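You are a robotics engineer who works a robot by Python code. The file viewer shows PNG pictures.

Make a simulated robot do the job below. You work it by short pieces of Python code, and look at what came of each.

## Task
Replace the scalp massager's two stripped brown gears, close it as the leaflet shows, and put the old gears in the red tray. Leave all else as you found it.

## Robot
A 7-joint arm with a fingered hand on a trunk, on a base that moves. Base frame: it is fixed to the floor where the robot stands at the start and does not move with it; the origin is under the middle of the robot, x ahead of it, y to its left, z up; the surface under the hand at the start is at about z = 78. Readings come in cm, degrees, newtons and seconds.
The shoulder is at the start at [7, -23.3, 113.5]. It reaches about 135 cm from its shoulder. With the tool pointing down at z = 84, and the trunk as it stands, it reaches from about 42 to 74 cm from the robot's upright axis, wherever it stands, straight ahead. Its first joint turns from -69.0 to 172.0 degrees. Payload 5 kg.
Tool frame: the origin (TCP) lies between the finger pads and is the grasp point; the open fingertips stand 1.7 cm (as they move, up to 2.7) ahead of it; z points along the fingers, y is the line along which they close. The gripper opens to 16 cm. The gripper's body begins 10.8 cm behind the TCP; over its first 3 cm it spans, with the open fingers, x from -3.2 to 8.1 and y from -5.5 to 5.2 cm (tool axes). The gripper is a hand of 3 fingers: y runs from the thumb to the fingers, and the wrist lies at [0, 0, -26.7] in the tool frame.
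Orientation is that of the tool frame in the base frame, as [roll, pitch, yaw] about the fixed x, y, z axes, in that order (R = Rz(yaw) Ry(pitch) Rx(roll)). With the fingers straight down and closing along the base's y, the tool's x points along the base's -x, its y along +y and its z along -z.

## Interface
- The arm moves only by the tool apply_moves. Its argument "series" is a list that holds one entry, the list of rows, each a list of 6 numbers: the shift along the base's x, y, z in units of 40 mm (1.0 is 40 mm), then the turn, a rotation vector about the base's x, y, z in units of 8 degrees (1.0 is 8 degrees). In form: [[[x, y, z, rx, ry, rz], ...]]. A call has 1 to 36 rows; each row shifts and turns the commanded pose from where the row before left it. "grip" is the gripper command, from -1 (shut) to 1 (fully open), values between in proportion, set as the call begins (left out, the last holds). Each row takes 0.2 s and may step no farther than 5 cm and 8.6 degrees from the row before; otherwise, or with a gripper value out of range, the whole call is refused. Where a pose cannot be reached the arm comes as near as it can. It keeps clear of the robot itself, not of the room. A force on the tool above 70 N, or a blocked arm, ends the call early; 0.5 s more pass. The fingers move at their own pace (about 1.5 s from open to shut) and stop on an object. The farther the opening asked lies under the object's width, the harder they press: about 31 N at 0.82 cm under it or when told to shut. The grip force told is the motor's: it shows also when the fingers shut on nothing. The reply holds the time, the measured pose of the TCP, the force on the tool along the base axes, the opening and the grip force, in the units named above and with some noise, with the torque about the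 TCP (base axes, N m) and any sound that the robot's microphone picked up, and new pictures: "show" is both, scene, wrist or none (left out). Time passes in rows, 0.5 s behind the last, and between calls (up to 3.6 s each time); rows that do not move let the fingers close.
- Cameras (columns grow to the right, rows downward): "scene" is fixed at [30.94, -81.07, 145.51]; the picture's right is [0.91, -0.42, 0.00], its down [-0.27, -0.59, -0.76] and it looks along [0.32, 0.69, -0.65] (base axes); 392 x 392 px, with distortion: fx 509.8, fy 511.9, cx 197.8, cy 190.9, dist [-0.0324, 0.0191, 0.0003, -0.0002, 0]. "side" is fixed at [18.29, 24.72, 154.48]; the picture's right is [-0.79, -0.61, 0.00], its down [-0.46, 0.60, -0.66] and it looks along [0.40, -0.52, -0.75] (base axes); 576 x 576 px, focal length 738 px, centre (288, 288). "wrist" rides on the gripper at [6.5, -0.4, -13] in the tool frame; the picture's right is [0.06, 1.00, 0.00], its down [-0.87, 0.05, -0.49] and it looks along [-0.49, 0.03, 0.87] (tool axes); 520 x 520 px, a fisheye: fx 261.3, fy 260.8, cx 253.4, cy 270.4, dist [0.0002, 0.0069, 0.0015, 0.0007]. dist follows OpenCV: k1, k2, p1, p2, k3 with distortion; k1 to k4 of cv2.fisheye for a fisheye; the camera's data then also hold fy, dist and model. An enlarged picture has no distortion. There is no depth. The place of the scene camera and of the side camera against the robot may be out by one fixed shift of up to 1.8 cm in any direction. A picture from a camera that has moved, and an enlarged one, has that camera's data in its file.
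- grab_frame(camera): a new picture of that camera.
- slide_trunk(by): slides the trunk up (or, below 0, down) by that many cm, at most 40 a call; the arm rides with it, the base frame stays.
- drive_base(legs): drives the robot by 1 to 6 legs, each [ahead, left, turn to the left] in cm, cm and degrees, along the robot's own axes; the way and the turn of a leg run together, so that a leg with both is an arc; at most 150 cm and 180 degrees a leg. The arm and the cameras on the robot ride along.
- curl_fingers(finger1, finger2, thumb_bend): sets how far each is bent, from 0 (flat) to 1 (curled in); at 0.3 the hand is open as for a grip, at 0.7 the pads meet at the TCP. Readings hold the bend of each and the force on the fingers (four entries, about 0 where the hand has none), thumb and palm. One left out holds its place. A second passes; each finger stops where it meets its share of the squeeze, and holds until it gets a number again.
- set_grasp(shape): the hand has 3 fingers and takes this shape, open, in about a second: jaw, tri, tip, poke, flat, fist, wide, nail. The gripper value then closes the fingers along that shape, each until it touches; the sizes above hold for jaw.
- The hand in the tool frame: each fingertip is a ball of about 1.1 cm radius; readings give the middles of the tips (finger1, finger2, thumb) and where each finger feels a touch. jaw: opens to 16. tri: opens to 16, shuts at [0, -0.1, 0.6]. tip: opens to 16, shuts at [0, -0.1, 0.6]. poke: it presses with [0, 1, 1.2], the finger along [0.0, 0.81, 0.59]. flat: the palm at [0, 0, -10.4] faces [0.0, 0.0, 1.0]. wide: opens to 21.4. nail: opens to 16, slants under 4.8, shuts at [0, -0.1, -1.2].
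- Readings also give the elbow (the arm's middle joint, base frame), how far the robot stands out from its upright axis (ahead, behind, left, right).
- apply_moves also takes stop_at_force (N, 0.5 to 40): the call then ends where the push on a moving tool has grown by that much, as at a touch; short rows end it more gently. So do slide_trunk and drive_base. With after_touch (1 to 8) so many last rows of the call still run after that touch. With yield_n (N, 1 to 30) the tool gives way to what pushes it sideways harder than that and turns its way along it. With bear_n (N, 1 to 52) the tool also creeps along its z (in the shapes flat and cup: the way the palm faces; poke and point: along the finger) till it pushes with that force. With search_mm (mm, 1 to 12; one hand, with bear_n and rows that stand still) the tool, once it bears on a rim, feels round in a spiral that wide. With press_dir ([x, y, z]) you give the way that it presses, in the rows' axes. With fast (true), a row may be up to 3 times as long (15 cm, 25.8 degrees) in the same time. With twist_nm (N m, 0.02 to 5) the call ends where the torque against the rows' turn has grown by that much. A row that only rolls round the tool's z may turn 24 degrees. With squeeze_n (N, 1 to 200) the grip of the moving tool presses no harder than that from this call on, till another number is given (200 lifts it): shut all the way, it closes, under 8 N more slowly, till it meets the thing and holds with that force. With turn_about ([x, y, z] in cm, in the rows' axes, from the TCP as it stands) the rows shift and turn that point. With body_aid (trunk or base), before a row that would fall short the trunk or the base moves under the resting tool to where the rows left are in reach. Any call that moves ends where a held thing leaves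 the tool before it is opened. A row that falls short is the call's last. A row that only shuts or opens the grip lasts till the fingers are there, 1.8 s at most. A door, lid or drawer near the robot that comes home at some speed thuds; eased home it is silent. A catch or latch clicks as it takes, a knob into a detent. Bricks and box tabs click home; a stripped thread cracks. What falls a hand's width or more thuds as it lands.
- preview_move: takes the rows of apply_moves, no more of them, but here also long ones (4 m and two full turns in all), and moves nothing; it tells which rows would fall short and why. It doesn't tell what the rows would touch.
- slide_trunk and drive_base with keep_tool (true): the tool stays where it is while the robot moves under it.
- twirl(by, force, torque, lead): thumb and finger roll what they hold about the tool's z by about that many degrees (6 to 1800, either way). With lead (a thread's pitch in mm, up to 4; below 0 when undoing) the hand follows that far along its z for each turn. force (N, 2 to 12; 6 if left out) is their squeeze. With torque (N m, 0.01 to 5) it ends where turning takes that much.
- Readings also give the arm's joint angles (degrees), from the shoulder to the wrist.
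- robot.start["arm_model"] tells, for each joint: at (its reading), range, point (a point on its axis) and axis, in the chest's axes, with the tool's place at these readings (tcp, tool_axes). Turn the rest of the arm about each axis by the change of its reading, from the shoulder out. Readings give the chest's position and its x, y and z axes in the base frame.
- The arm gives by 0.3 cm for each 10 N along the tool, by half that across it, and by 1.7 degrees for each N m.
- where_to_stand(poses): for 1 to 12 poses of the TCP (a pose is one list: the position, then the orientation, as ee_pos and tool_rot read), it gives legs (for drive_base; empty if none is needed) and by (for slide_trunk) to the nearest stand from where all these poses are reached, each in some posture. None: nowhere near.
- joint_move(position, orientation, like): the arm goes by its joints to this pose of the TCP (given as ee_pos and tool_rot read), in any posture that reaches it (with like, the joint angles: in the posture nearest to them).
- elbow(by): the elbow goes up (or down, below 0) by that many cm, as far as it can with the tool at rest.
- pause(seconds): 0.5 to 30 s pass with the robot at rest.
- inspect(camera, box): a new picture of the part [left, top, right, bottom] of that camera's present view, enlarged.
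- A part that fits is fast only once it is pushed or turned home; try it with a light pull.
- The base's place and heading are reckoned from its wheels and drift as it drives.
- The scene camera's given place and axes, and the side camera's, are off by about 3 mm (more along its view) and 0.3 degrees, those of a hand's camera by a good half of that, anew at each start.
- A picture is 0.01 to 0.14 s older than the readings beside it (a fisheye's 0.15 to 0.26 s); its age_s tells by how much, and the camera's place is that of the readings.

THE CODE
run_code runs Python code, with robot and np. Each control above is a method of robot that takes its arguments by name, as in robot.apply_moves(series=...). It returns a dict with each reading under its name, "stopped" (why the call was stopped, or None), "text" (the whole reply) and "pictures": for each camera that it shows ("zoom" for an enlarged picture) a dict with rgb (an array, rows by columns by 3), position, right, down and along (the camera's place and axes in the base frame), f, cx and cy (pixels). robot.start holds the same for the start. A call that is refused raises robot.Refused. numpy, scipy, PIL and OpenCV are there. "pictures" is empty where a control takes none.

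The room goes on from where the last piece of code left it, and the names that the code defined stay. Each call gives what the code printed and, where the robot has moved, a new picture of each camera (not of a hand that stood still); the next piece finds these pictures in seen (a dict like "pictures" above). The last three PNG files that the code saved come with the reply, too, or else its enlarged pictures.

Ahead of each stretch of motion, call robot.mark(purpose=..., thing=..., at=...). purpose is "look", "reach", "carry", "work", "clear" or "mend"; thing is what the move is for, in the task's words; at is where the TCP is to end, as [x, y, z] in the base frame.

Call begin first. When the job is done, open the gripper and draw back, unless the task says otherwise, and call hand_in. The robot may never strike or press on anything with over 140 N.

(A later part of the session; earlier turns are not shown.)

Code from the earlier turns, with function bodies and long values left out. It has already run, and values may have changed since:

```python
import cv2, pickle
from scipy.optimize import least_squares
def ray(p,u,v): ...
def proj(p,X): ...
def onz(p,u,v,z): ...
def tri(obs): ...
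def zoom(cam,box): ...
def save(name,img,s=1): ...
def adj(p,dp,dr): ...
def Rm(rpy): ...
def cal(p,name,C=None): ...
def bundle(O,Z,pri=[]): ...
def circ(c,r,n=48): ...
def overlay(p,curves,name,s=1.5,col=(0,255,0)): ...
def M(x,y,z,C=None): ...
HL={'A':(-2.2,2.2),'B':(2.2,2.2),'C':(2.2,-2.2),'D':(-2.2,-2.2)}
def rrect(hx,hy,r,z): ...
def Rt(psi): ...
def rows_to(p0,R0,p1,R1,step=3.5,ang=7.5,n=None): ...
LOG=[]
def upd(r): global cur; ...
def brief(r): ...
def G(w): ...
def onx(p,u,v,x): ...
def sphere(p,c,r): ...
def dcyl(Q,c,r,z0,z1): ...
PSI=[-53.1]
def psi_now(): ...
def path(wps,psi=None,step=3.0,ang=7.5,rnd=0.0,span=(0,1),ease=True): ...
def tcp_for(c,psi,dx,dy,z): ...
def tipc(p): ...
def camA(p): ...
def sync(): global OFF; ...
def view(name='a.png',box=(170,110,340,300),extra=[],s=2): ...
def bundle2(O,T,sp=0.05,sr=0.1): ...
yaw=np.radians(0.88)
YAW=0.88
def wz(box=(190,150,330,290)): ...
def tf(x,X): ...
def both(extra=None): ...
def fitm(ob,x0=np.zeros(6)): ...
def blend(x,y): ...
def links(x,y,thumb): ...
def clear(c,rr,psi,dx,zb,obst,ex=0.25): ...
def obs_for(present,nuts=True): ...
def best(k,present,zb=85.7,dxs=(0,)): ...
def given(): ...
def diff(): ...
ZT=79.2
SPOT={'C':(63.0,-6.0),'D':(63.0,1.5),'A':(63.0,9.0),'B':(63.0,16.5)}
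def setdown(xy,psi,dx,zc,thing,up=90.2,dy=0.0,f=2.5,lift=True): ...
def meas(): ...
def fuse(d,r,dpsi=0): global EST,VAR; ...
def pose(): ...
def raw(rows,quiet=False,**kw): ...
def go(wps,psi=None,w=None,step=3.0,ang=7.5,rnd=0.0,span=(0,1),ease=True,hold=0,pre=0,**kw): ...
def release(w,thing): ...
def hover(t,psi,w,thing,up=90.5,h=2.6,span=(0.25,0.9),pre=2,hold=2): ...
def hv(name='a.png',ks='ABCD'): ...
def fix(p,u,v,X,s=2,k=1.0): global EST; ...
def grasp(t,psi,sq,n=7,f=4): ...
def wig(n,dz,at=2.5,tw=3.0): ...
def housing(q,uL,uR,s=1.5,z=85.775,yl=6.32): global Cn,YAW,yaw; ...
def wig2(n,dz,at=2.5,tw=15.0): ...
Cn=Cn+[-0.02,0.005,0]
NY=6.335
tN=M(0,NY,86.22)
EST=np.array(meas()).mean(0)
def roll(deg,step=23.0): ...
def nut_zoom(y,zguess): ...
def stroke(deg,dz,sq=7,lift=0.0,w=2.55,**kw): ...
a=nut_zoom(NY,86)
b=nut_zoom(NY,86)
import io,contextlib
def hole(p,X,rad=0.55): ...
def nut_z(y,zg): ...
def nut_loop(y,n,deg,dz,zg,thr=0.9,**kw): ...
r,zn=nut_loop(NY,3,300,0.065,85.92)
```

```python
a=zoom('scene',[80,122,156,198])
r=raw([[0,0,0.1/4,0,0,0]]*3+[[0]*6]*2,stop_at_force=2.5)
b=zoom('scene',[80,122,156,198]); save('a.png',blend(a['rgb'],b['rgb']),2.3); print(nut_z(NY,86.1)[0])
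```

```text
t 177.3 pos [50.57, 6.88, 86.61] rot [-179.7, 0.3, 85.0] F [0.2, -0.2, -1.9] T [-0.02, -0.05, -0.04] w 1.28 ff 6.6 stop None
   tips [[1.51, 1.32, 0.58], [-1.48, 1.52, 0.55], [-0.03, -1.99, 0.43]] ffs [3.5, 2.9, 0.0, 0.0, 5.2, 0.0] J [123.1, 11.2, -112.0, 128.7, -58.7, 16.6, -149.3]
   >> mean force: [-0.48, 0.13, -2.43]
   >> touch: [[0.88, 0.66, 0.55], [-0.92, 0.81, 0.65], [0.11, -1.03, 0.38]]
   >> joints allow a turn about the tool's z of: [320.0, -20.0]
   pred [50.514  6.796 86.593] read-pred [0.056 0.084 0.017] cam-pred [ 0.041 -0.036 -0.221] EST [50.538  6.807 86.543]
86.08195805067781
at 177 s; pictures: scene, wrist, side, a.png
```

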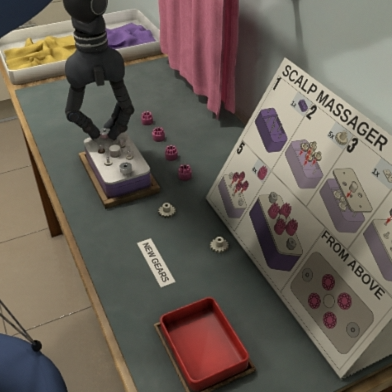

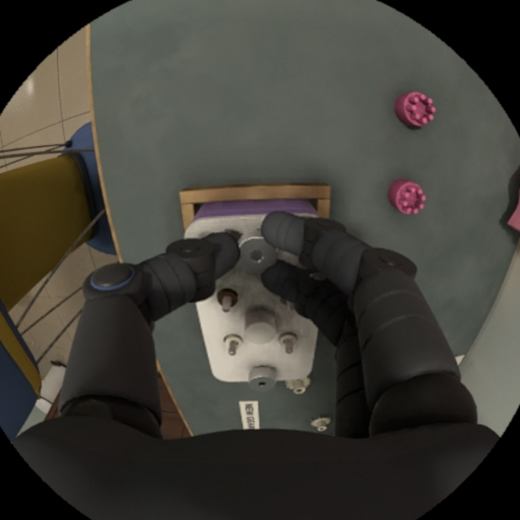

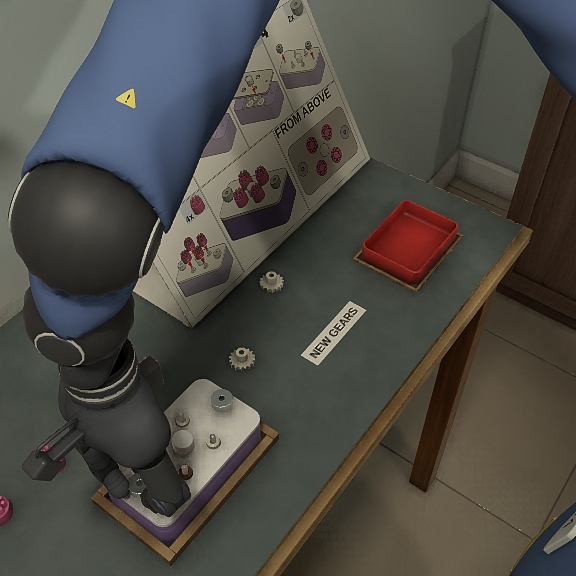

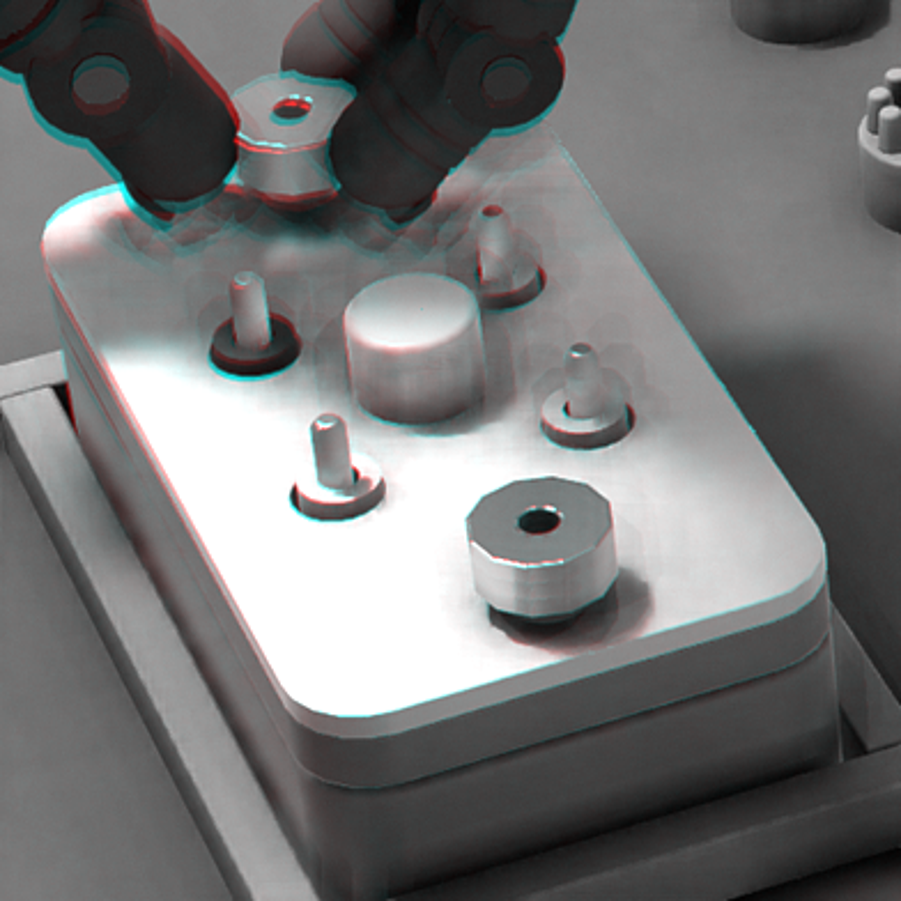

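```python
def nut_loop(y,n,deg,dz,zg,ref,stopmin=0.025,**kw):
    ims=[]
    for i in range(n):
        zt=zg+0.45   # tool height for this stroke
        with contextlib.redirect_stdout(io.StringIO()):
            r=stroke(deg,float(np.clip(zt-EST[2],-0.2,0.2)),lift=max(0,min(0.25,86.6-EST[2])),**kw)
        z,p=nut_z(y,zg+dz); z=z-ref(); ims.append(p['rgb']); d=z-zg; zg=z
        heard=[l for l in r['text'].split('\n') if 'heard' in l]+[l for l in LOG[-2]['text'].split('\n') if 'heard' in l]
        print(r['t'],'EST',EST,'nut',round(zg,3),'F',r['ft_force'],'T',r['ft_torque'],'tips',[t[:2] for t in r['fingertips']],heard,r['stopped'])
        if r['stopped'] or heard or d*np.sign(dz)<stopmin: break
    save('a.png',np.hstack([ims[0],ims[-1],blend(ims[0],ims[-1])]),1.2); return r,zg
refR=lambda: nut_z(-NY,85.75)[0]-85.71
raw([[0,0,-0.15/4,0,0,0]],quiet=True)
r,zn=nut_loop(NY,4,300,0.08,85.95,refR)
```

```text
187.1 EST [50.571  6.732 86.575] nut 85.995 F [0.2, 4.0, 1.0] T [0.0, 0.05, -0.05] tips [[1.42, 1.3], [-1.47, 1.39], [-0.05, -2.08]] [] None
196.4 EST [50.551  6.59  86.343] nut 86.036 F [0.6, -0.3, 0.8] T [0.01, -0.01, 0.01] tips [[1.49, 1.33], [-1.55, 1.21], [-0.01, -2.17]] [] None
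205.6 EST [50.563  6.703 86.417] nut 86.056 F [-0.2, -0.2, -0.2] T [0.0, -0.03, 0.02] tips [[1.47, 1.38], [-1.54, 1.34], [0.03, -2.04]] [] None
at 206 s; pictures: scene, wrist, side, a.png
```

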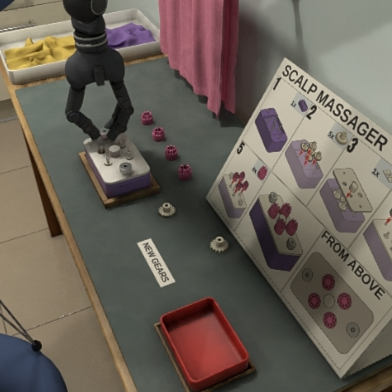

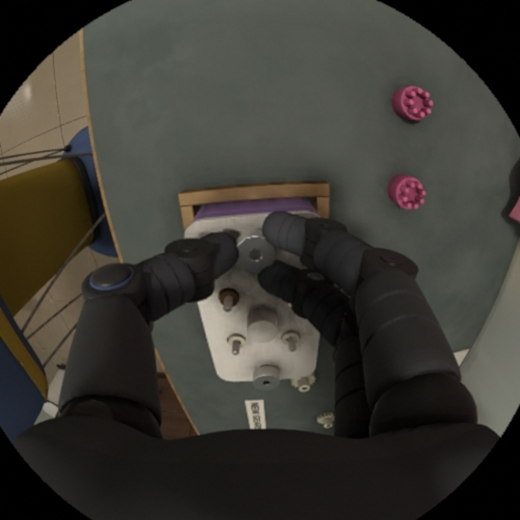

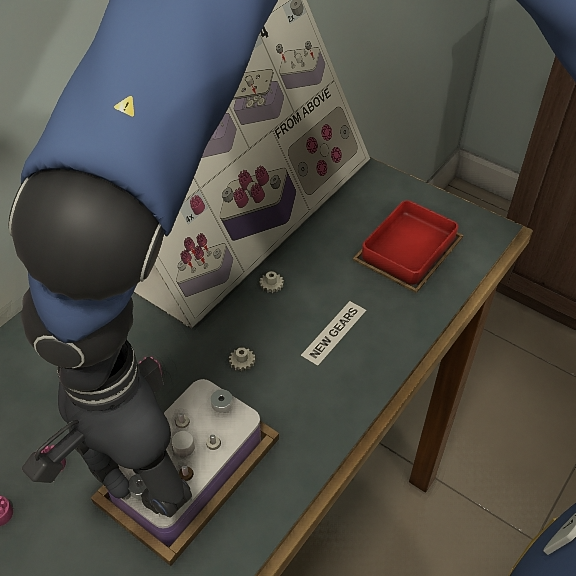

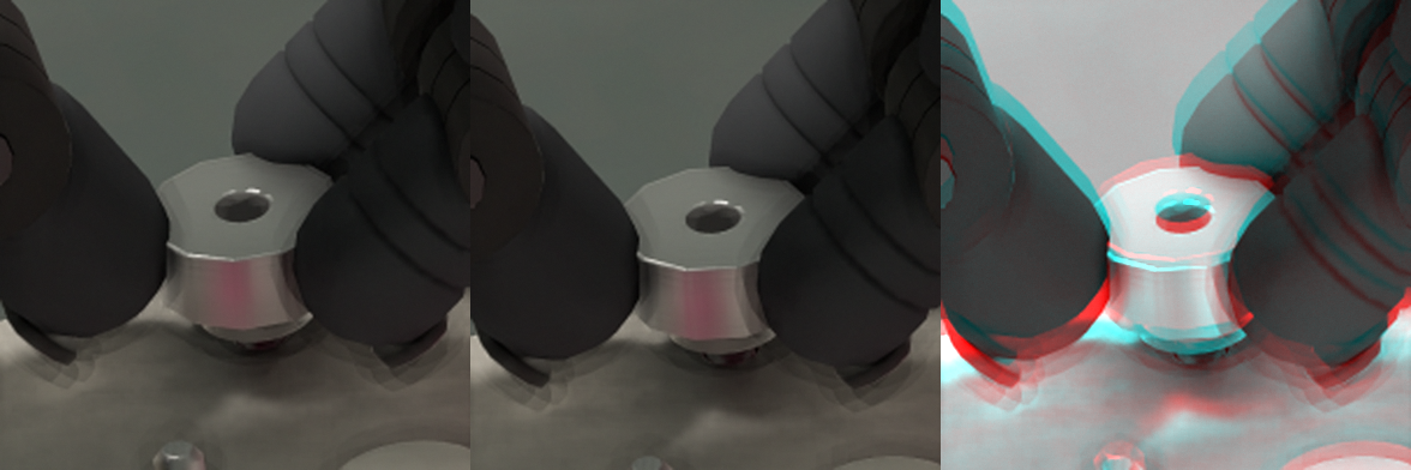

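```python
a=zoom('scene',[80,122,156,198])
r=raw([[0,0,0.12/4,0,0,0]]*3+[[0]*6]*2,stop_at_force=2.5)
b=zoom('scene',[80,122,156,198]); save('a.png',blend(a['rgb'],b['rgb']),2.3); z,p=nut_z(NY,86.3); print(z-refR()); save('b.png',p['rgb'],2)
```

```text
t 206.8 pos [50.56, 6.88, 86.79] rot [-180.0, 0.7, 85.3] F [1.0, 0.3, -0.4] T [0.02, 0.01, 0.03] w 1.3 ff 7.3 stop None
   tips [[1.47, 1.38, 0.58], [-1.54, 1.34, 0.53], [0.03, -2.04, 0.52]] ffs [3.0, 3.5, 0.0, 0.1, 5.2, 0.0] J [127.2, 9.4, -115.8, 128.7, -53.7, 18.0, -148.9]
   >> mean force: [0.16, -0.2, -0.58]
   >> touch: [[1.01, 0.66, 0.56], [-0.98, 0.77, 0.61], [-0.15, -1.1, 0.57]]
   >> joints allow a turn about the tool's z of: [320.0, -20.0]
   pred [50.563  6.703 86.777] read-pred [-0.003  0.177  0.013] cam-pred [0.017 0.039 0.054] EST [50.566  6.756 86.793]
86.4433650020699
at 207 s; pictures: scene, wrist, side, a.png, b.png
```

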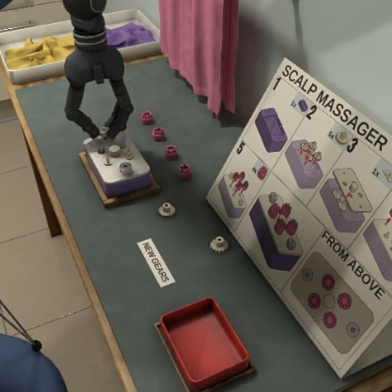

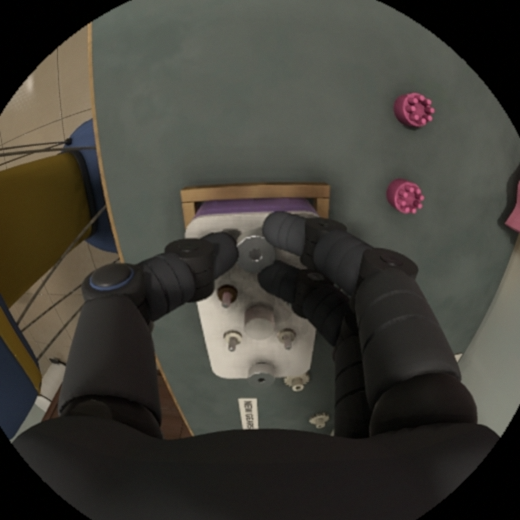

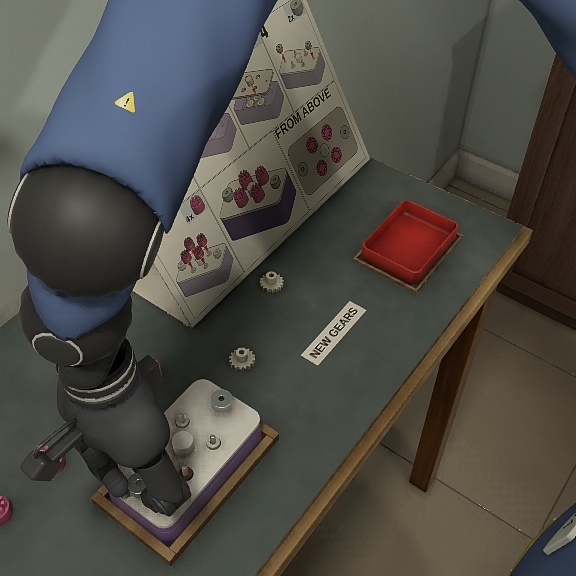

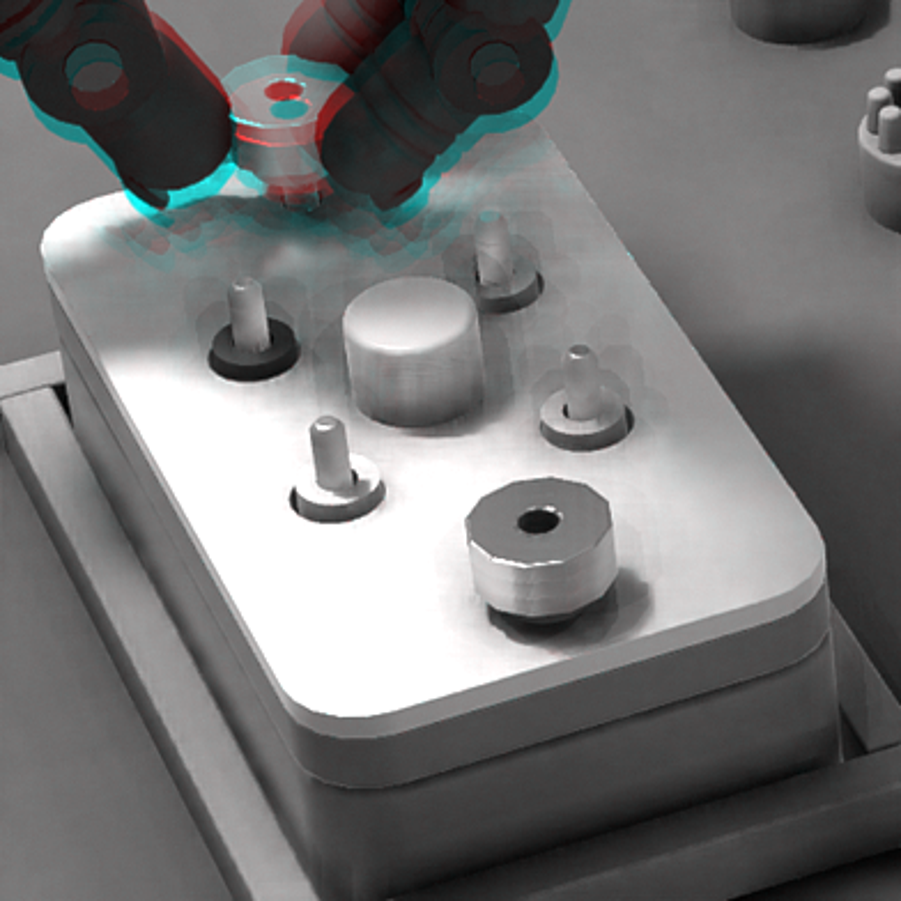

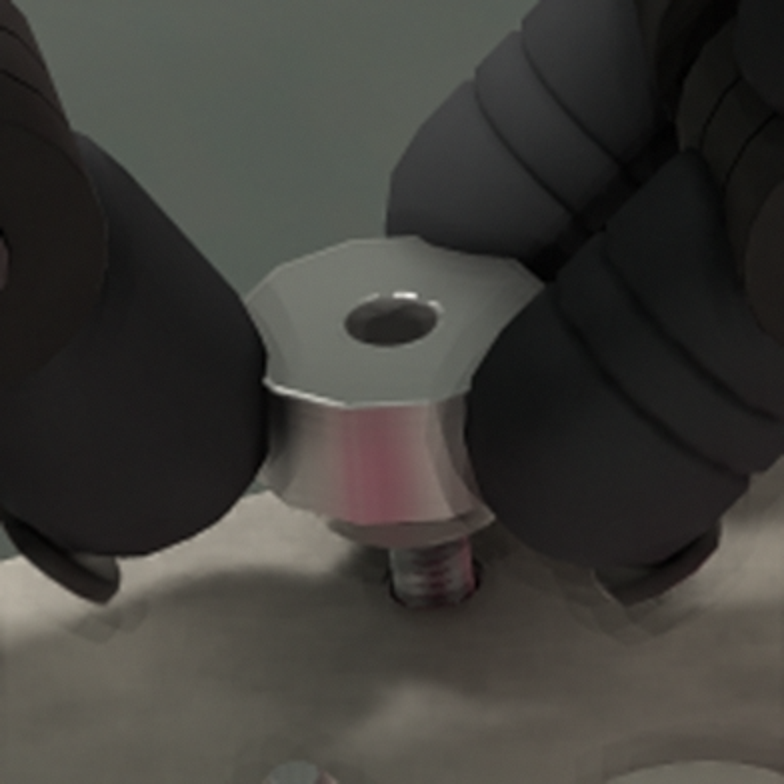

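```python
SPOT['nL']=(55.5,15.0); SPOT['nR']=(47.5,-14.6)
r=raw([[0,0,0.3/4,0,0,0]]*3,stop_at_force=3,squeeze_n=5,quiet=True); print(r['stopped'])
if not r['stopped']:
    r=setdown(SPOT['nL'],140,0,ZT+1.87,'thumb nut',up=88.6)
    q=cal(zoom('side',[120,380,250,510]),'side');save('b.png',q['rgb'],1.5)
```

```text
None
t 211.8 pos [55.58, 14.99, 82.08] rot [-179.8, -0.2, -40.3] F [0.0, 0.4, -0.7] T [0.0, -0.02, -0.02] w 1.29 ff 5.4 stop None
   tips [[1.47, 1.38, 0.58], [-1.53, 1.29, 0.54], [0.03, -2.14, 0.43]] ffs [2.4, 2.8, 0.0, 0.1, 3.6, 0.1] J [114.5, 4.3, -109.7, 116.6, -63.8, 13.7, -28.4]
   >> touch: [[0.84, 0.7, 0.59], [-0.86, 0.78, 0.55], [-0.1, -1.12, 0.44]]
   >> joints allow a turn about the tool's z of: [200.0, -150.0]
   pred [55.5  15.   81.97] read-pred [ 0.08 -0.01  0.11] cam-pred [-0.159 -0.163  0.256] EST [55.47  14.935 82.109]
t 213.5 pos [55.62, 14.85, 81.07] rot [-179.8, 0.1, -39.9] F [0.8, 0.0, 0.4] T [0.0, 0.01, 0.02] w 1.29 ff 5.1 stop stopped in row 6: the force on the tool changed by as much as was asked; the commanded pose now lies on the row's line, as far along as the tool got
   tips [[1.47, 1.38, 0.58], [-1.53, 1.29, 0.54], [0.03, -2.14, 0.43]] ffs [2.4, 2.8, 0.0, 0.0, 4.5, 0.0] J [113.5, 4.4, -110.2, 116.3, -63.4, 12.9, -29.3]
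   >> touch: [[0.96, 0.6, 0.56], [-0.82, 0.84, 0.65], [-0.01, -1.21, 0.72]]
   >> joints allow a turn about the tool's z of: [200.0, -150.0]
   >> stopped in row 6: the force on the tool changed by as much as was asked; the commanded pose now lies on the row's line, as far along as the tool got
   pred [55.5  15.   80.72] read-pred [ 0.12 -0.15  0.35] cam-pred [-0.099 -0.115  0.24 ] EST [55.505 14.938 81.013]
at 214 s; pictures: scene, wrist, side, b.png
```

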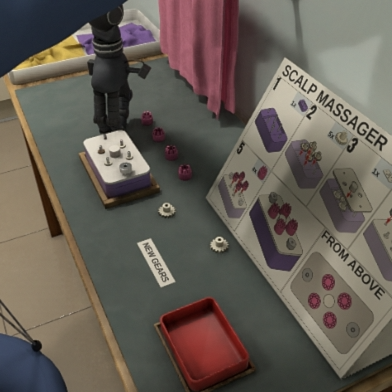

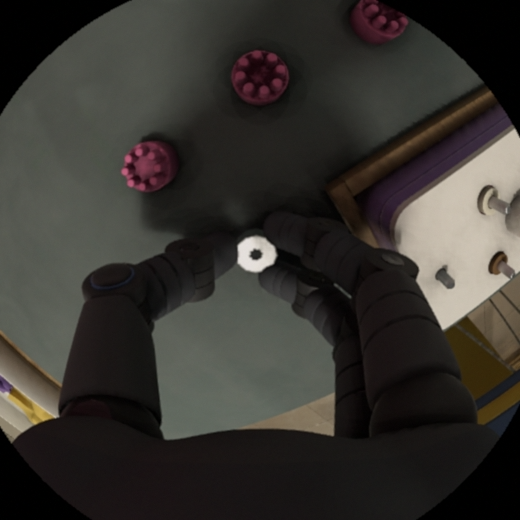

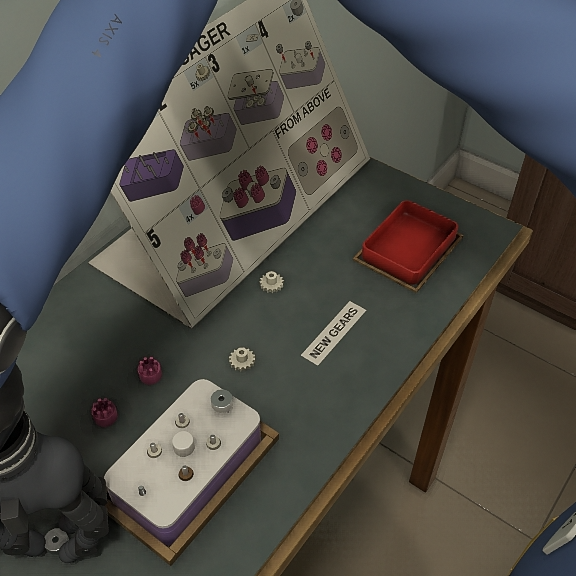

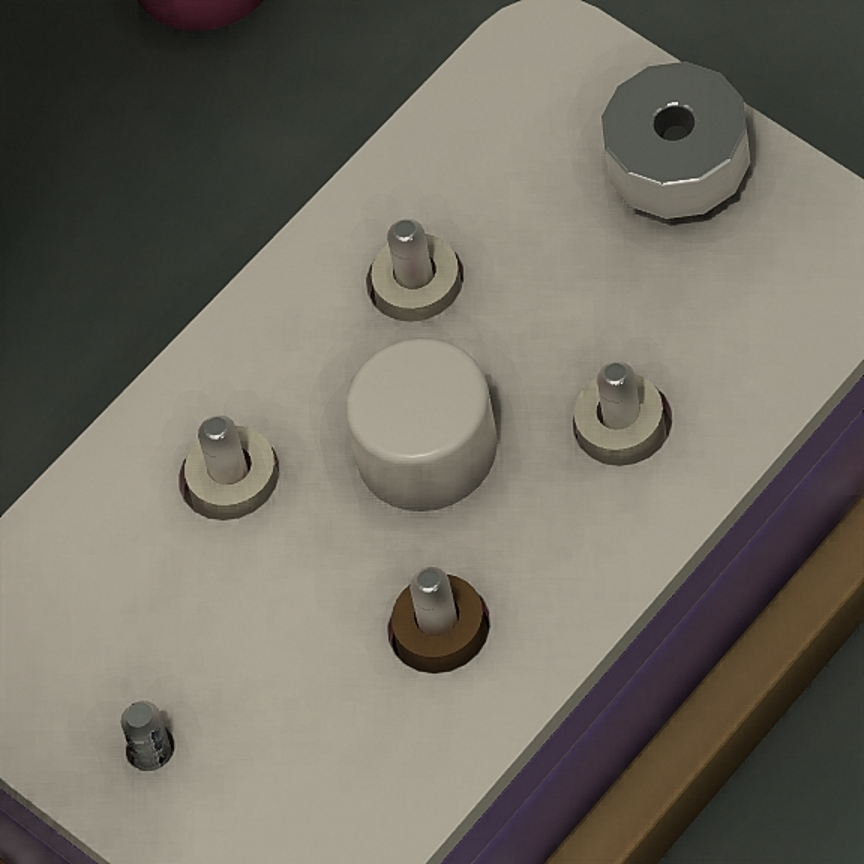

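```python
def housing_pins(q,U,s=1.5,z=85.78):
    global Cn,yaw,YAW
    X={k:onz(q,u[0]/s,u[1]/s,z)[:2] for k,u in U.items()}
    def f(x):
        c,sn=np.cos(x[2]),np.sin(x[2]); return np.concatenate([x[:2]+[[c,-sn],[sn,c]]@np.array(HL[k])-X[k] for k in X]+[[(x[2]-np.radians(0.95))*3]])
    s_=least_squares(f,[50.6,0.5,0.015]); Cn=np.r_[s_.x[:2],0]; yaw=s_.x[2]; YAW=np.degrees(yaw); print(Cn,YAW,s_.fun)
housing_pins(q,dict(A=(428,579),B=(216,428),C=(405,230),D=(615,373)))
nR=onz(q,673.5/1.5,122/1.5,85.775); print(nR,M(0,-NY,0))
s_=least_squares(lambda z:onz(q,140/1.5,716/1.5,z[0])[:2]-M(0,NY,0)[:2],[85.]); print('stud top',s_.x,s_.fun)
psiN=-35; tN=np.r_[nR[:2],86.27]
r=hover(tN,psiN,2.55,'thumb nut',up=88.8,h=2.0,span=(0.12,0.95))
p=view(box=(180,170,330,320),extra=[circ(nR,1.15),nR[None]]+[M(*HL[k],85.8)[None] for k in 'ABCD'])
```

```text
[50.617  0.494  0.   ] 1.315040062358994 [-0.    -0.002  0.003 -0.018 -0.007  0.007  0.004  0.013  0.019]
[50.791 -5.845 85.775] [50.763 -5.84   0.   ]
stud top [85.324] [-0.008 -0.014]
t 220.1 pos [50.77, -5.93, 88.36] rot [-179.9, -0.1, 144.9] F [0.2, 0.0, -0.5] T [-0.05, 0.02, 0.0] w 2.58 ff 0.1 stop None
   tips [[1.54, 2.28, 0.55], [-1.53, 2.24, 0.56], [-0.03, -2.51, 0.53]] ffs [0.0, 0.0, 0.1, 0.0, 0.1, 0.0] J [118.7, 28.1, -106.8, 136.1, -70.1, 15.4, 142.1]
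   >> mean force: [-0.29, -0.07, -0.35]
   >> joints allow a turn about the tool's z of: [30.0, -310.0]
   pred [50.791 -5.845 88.27 ] read-pred [-0.021 -0.085  0.09 ] cam-pred [ 0.077 -0.016 -0.012] EST [50.816 -5.889 88.304]
at 220 s; pictures: scene, wrist, side, a.png
```

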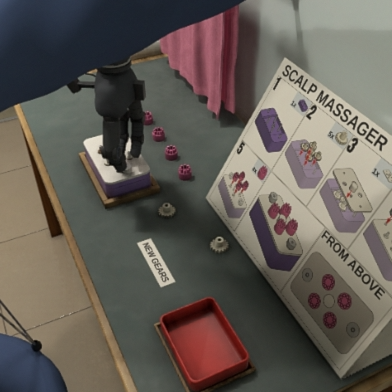

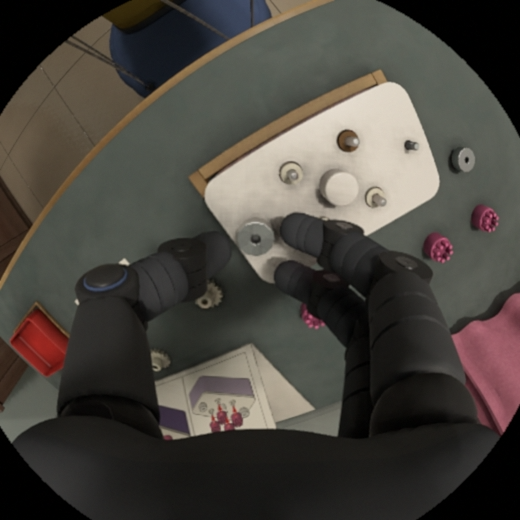

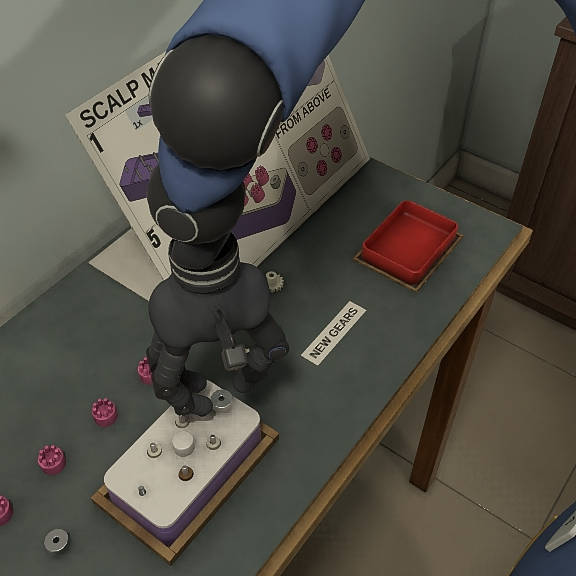

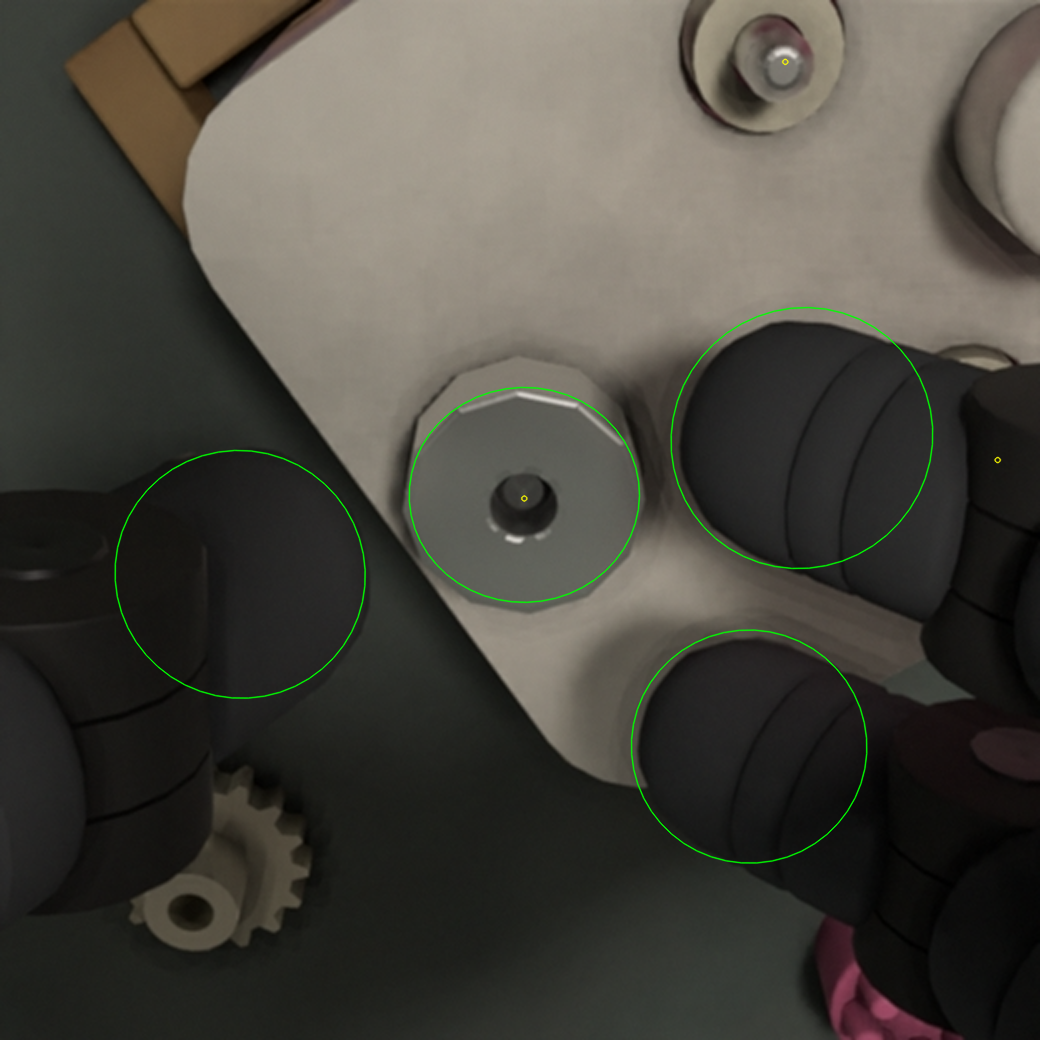

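```python
fix(p,523.5,505,nR)
r=go([tN+[0,0,1.3],tN],psiN,step=0.7,rnd=0.4,span=(0,0.3),stop_at_force=3)
robot.mark(purpose='work',thing='thumb nut',at=list(tN+[0,0,0.4]))
z0,a=nut_z(-NY,85.75)
r=raw([[0]*6]*6+roll(36,12)+roll(264),grip=-1,squeeze_n=13,twist_nm=0.6); PSI[0]+=300
z1,b=nut_z(-NY,85.8); print(z0,z1); save('a.png',np.hstack([a['rgb'],b['rgb'],blend(a['rgb'],b['rgb'])]),1.2)
```

```text
fix [-0.056  0.043  0.   ]
t 221.6 pos [50.83, -5.95, 86.28] rot [179.7, 0.0, 145.1] F [0.0, 0.0, 0.0] T [0.02, -0.01, -0.02] w 2.58 ff 0.0 stop None
   tips [[1.54, 2.28, 0.55], [-1.53, 2.24, 0.56], [-0.03, -2.51, 0.53]] ffs [0.1, 0.1, 0.0, 0.0, 0.1, 0.1] J [117.5, 27.9, -108.2, 136.3, -69.2, 12.9, 142.0]
   >> joints allow a turn about the tool's z of: [30.0, -310.0]
   pred [50.791 -5.845 86.27 ] read-pred [ 0.039 -0.105  0.01 ] cam-pred [ 0.11  -0.135  0.093] EST [50.809 -5.875 86.296]
t 226.9 pos [50.76, -6.03, 86.32] rot [179.7, 0.3, 85.3] F [-3.4, -3.3, 1.2] T [0.02, -0.01, -0.02] w 1.22 ff 13.2 stop None
   tips [[1.47, 1.43, 0.64], [-1.58, 1.2, 0.59], [-0.04, -2.03, 0.42]] ffs [5.6, 8.6, 0.0, 0.0, 12.2, 0.0] J [122.6, 25.6, -114.1, 136.4, -63.5, 13.7, -157.6]
   >> touch: [[0.87, 1.0, 0.54], [-0.91, 0.66, 0.7], [0.11, -1.09, 0.47]]
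   >> joints allow a turn about the tool's z of: [330.0, -10.0]
   pred [50.809 -5.875 86.296] read-pred [-0.049 -0.155  0.024] cam-pred [-0.024 -0.068 -0.019] EST [50.778 -5.971 86.298]
85.8124421281298 85.8517032086654
at 227 s; pictures: scene, wrist, side, a.png
```

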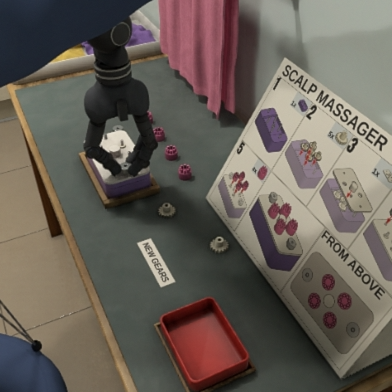

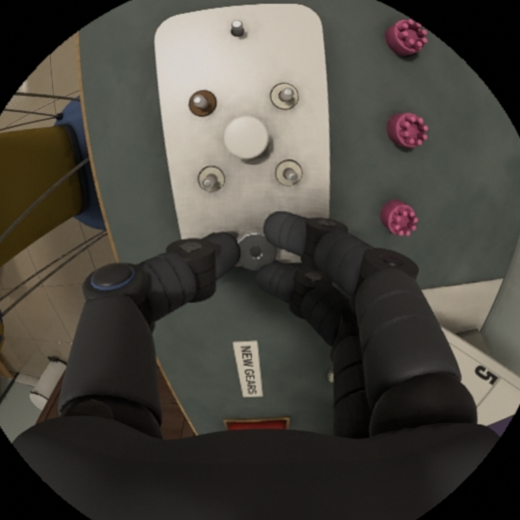

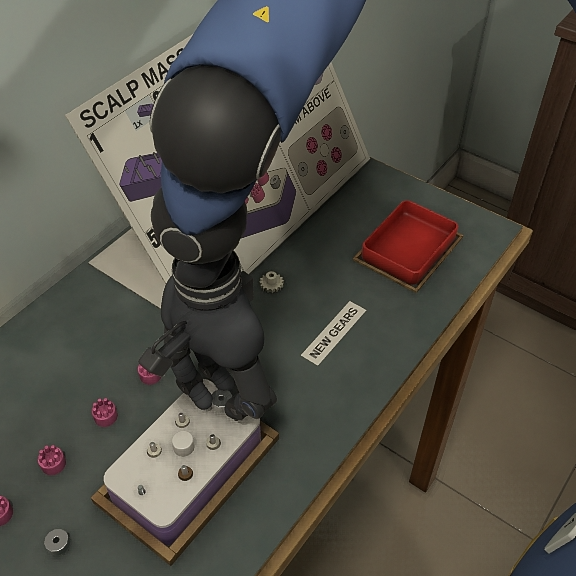

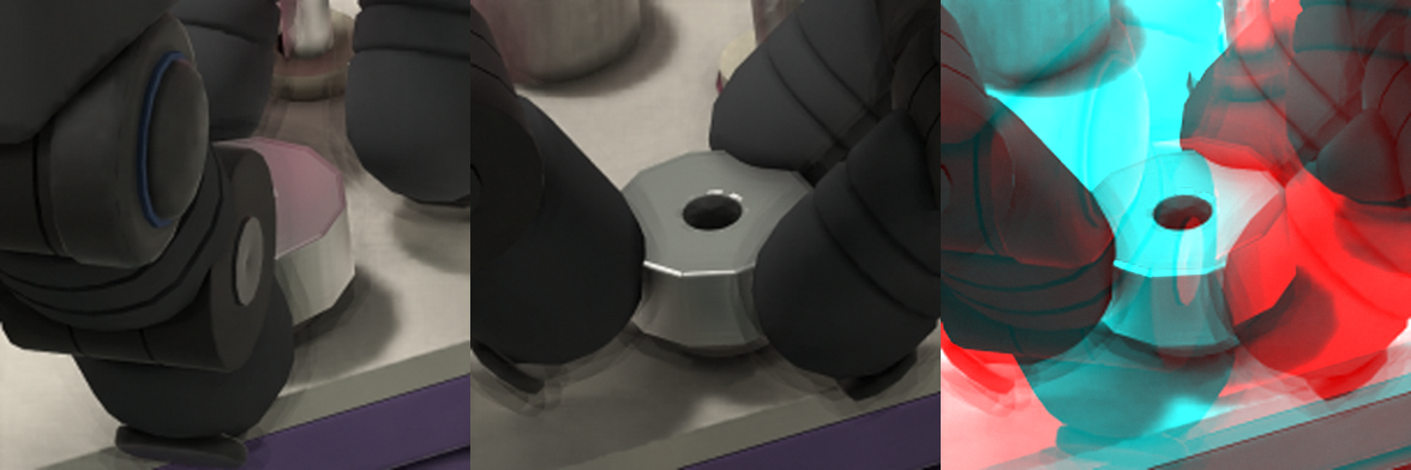

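```python
r,zn=nut_loop(-NY,4,300,0.07,85.82,lambda:0,stopmin=-0.2,sq=6)
a=zoom('scene',[80,122,156,198])
r=raw([[0,0,0.12/4,0,0,0]]*3+[[0]*6]*2,stop_at_force=2.5)
b=zoom('scene',[80,122,156,198]); save('b.png',blend(a['rgb'],b['rgb']),2.3)
```

```text
236.8 EST [50.885 -5.88  86.303] nut 85.922 F [0.9, -2.6, 0.6] T [-0.03, 0.01, -0.03] tips [[1.44, 1.35], [-1.47, 1.17], [0.04, -2.25]] [] None
246.2 EST [50.869 -5.868 86.279] nut 86.016 F [-0.5, 0.9, 0.3] T [0.01, -0.02, -0.06] tips [[1.48, 1.35], [-1.53, 1.31], [-0.01, -2.07]] [] None
255.5 EST [50.856 -5.927 86.507] nut 86.099 F [-0.2, 2.6, 0.8] T [-0.02, -0.01, 0.0] tips [[1.52, 1.28], [-1.45, 1.35], [0.0, -2.14]] [] None
265.1 EST [50.847 -5.84  86.614] nut 86.192 F [0.1, -0.2, -0.1] T [-0.03, 0.0, -0.01] tips [[1.54, 1.44], [-1.43, 1.29], [-0.01, -2.14]] [] None
t 266.2 pos [50.89, -5.84, 86.91] rot [179.6, -0.1, 85.0] F [0.2, 0.3, -0.9] T [0.02, -0.03, -0.01] w 1.45 ff 6.2 stop None
   tips [[1.54, 1.44, 0.57], [-1.43, 1.29, 0.62], [-0.01, -2.14, 0.5]] ffs [3.6, 4.6, 0.1, 0.1, 4.5, 0.0] J [123.1, 26.0, -113.8, 136.5, -63.5, 14.1, -157.4]
   >> mean force: [0.55, -0.23, -0.14]
   >> touch: [[0.88, 1.0, 0.65], [-0.97, 0.72, 0.55], [0.2, -1.28, 0.5]]
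   >> joints allow a turn about the tool's z of: [330.0, -10.0]
   pred [50.847 -5.84  86.974] read-pred [ 0.043 -0.    -0.064] cam-pred [ 0.135 -0.084 -0.071] EST [50.89  -5.86  86.941]
at 266 s; pictures: scene, wrist, side, a.png, b.png
```

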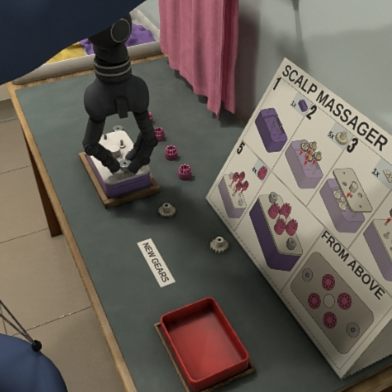

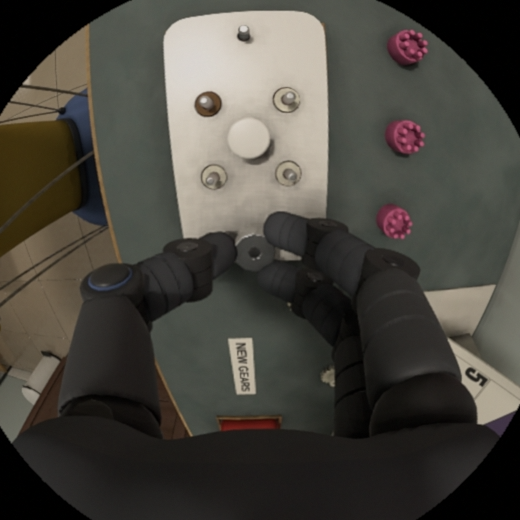

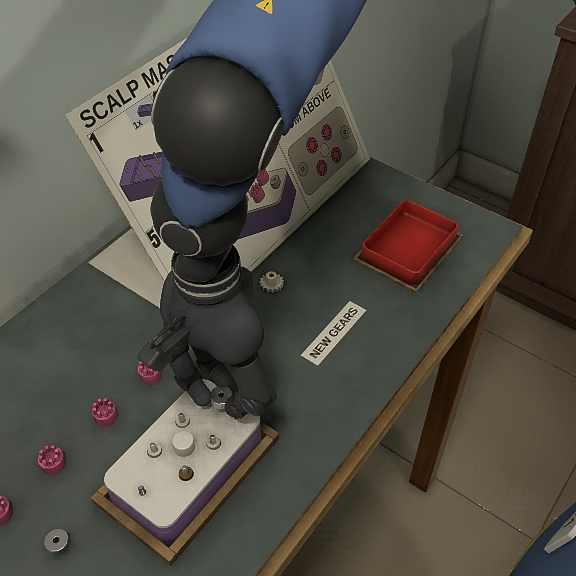

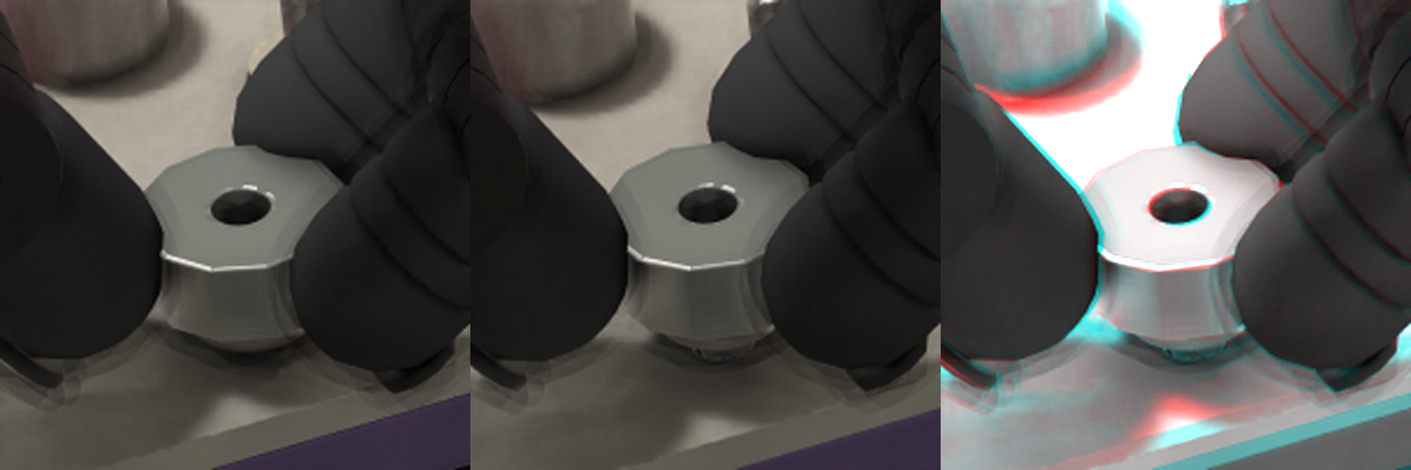

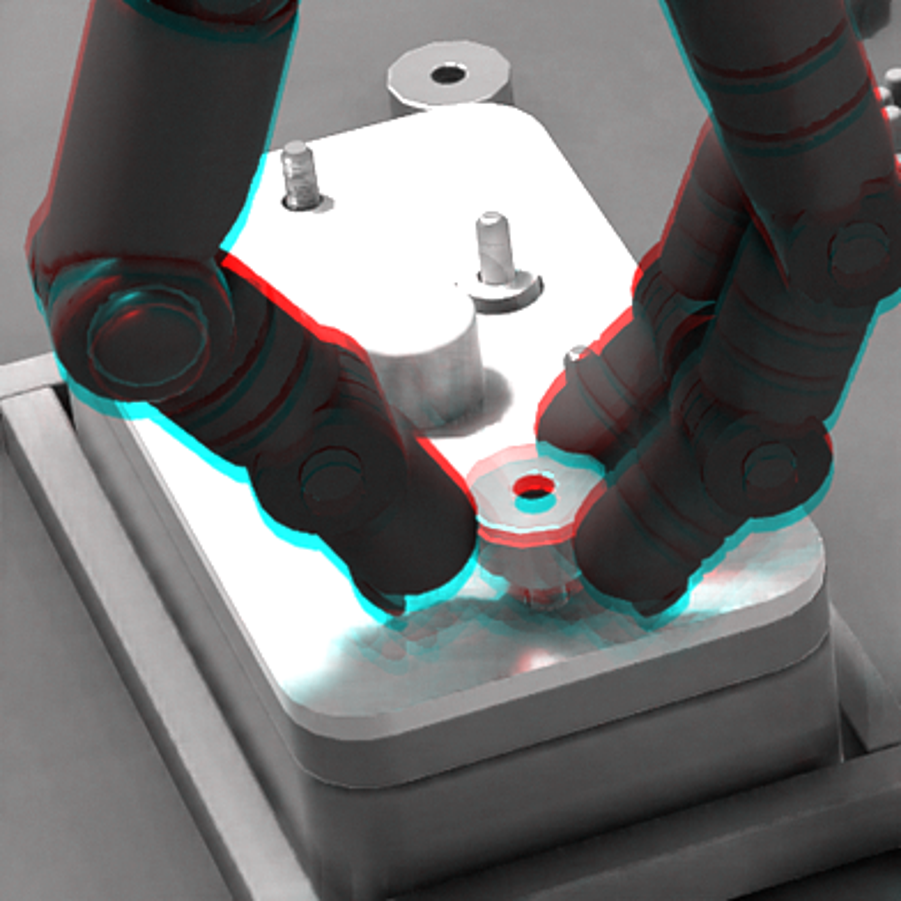

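```python
r=raw([[0,0,0.3/4,0,0,0]]*3,stop_at_force=3,squeeze_n=5,quiet=True); print(r['stopped'])
if not r['stopped']:
    r=setdown(SPOT['nR'],215,0,ZT+1.87,'thumb nut',up=88.2)
    q=cal(zoom('side',[120,380,250,510]),'side');save('b.png',q['rgb'],1.5)
ob=[(c,0.27,84.2,85.75) for c in HL.values()]+[(c,0.67,84.2,84.6) for c in HL.values()]
for zb in(85.62,85.8):
  for dx in(0,0.1,0.2,0.3,0.4,0.5):
    out=[]
    for ex in(0,0.2):
        ps=np.arange(0,90,1.);v=np.array([clear((0,0),1.08,p_,dx,zb,ob,ex=ex).min() for p_ in ps]); out.append((float(ps[v.argmax()]),round(float(v.max()),2)))
    print(zb,dx,out)
```

```text
None
t 269.5 pos [47.56, -14.65, 81.86] rot [-179.8, 0.4, 35.1] F [-0.5, -0.1, -0.8] T [-0.02, -0.01, 0.03] w 1.4 ff 4.5 stop None
   tips [[1.54, 1.44, 0.57], [-1.43, 1.29, 0.62], [-0.01, -2.14, 0.5]] ffs [3.2, 3.9, 0.1, 0.0, 3.5, 0.0] J [120.2, 35.2, -118.9, 143.2, -64.7, 6.9, -111.9]
   >> touch: [[0.8, 0.96, 0.63], [-0.91, 0.66, 0.58], [0.17, -1.18, 0.6]]
   >> joints allow a turn about the tool's z of: [280.0, -60.0]
   pred [ 47.5  -14.6   81.97] read-pred [ 0.06 -0.05 -0.11] cam-pred [ 0.014 -0.129 -0.056] EST [ 47.523 -14.655  81.919]
t 271.1 pos [47.55, -14.56, 80.99] rot [-179.9, 0.2, 35.1] F [-0.9, 0.0, 1.1] T [0.05, 0.05, -0.03] w 1.4 ff 5.4 stop stopped in row 5: the force on the tool changed by as much as was asked; the commanded pose now lies on the row's line, as far along as the tool got
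   tips [[1.54, 1.44, 0.57], [-1.43, 1.29, 0.62], [-0.01, -2.14, 0.5]] ffs [3.2, 3.9, 0.0, 0.0, 4.9, 0.1] J [119.2, 34.9, -119.1, 143.2, -64.8, 5.4, -111.8]
   >> touch: [[0.78, 0.88, 0.64], [-0.89, 0.74, 0.62], [0.26, -1.54, 0.88]]
   >> joints allow a turn about the tool's z of: [280.0, -60.0]
   >> stopped in row 5: the force on the tool changed by as much as was asked; the commanded pose now lies on the row's line, as far along as the tool got
   pred [ 47.5  -14.6   80.72] read-pred [0.05 0.04 0.27] cam-pred [-0.045 -0.121  0.402] EST [ 47.501 -14.617  81.054]
85.62 0 [(29.0, -0.22), (61.0, -0.33)]
85.62 0.1 [(60.0, -0.17), (60.0, -0.27)]
85.62 0.2 [(59.0, -0.13), (59.0, -0.23)]
85.62 0.3 [(59.0, -0.06), (59.0, -0.14)]
85.62 0.4 [(58.0, 0.01), (59.0, -0.07)]
85.62 0.5 [(58.0, 0.1), (58.0, 0.01)]
85.8 0 [(62.0, -0.13), (62.0, -0.24)]
85.8 0.1 [(60.0, -0.1), (61.0, -0.19)]
85.8 0.2 [(60.0, -0.04), (60.0, -0.13)]
85.8 0.3 [(59.0, 0.03), (59.0, -0.06)]
85.8 0.4 [(59.0, 0.08), (59.0, 0.02)]
85.8 0.5 [(58.0, 0.16), (59.0, 0.08)]
at 271 s; pictures: scene, wrist, side, b.png
```

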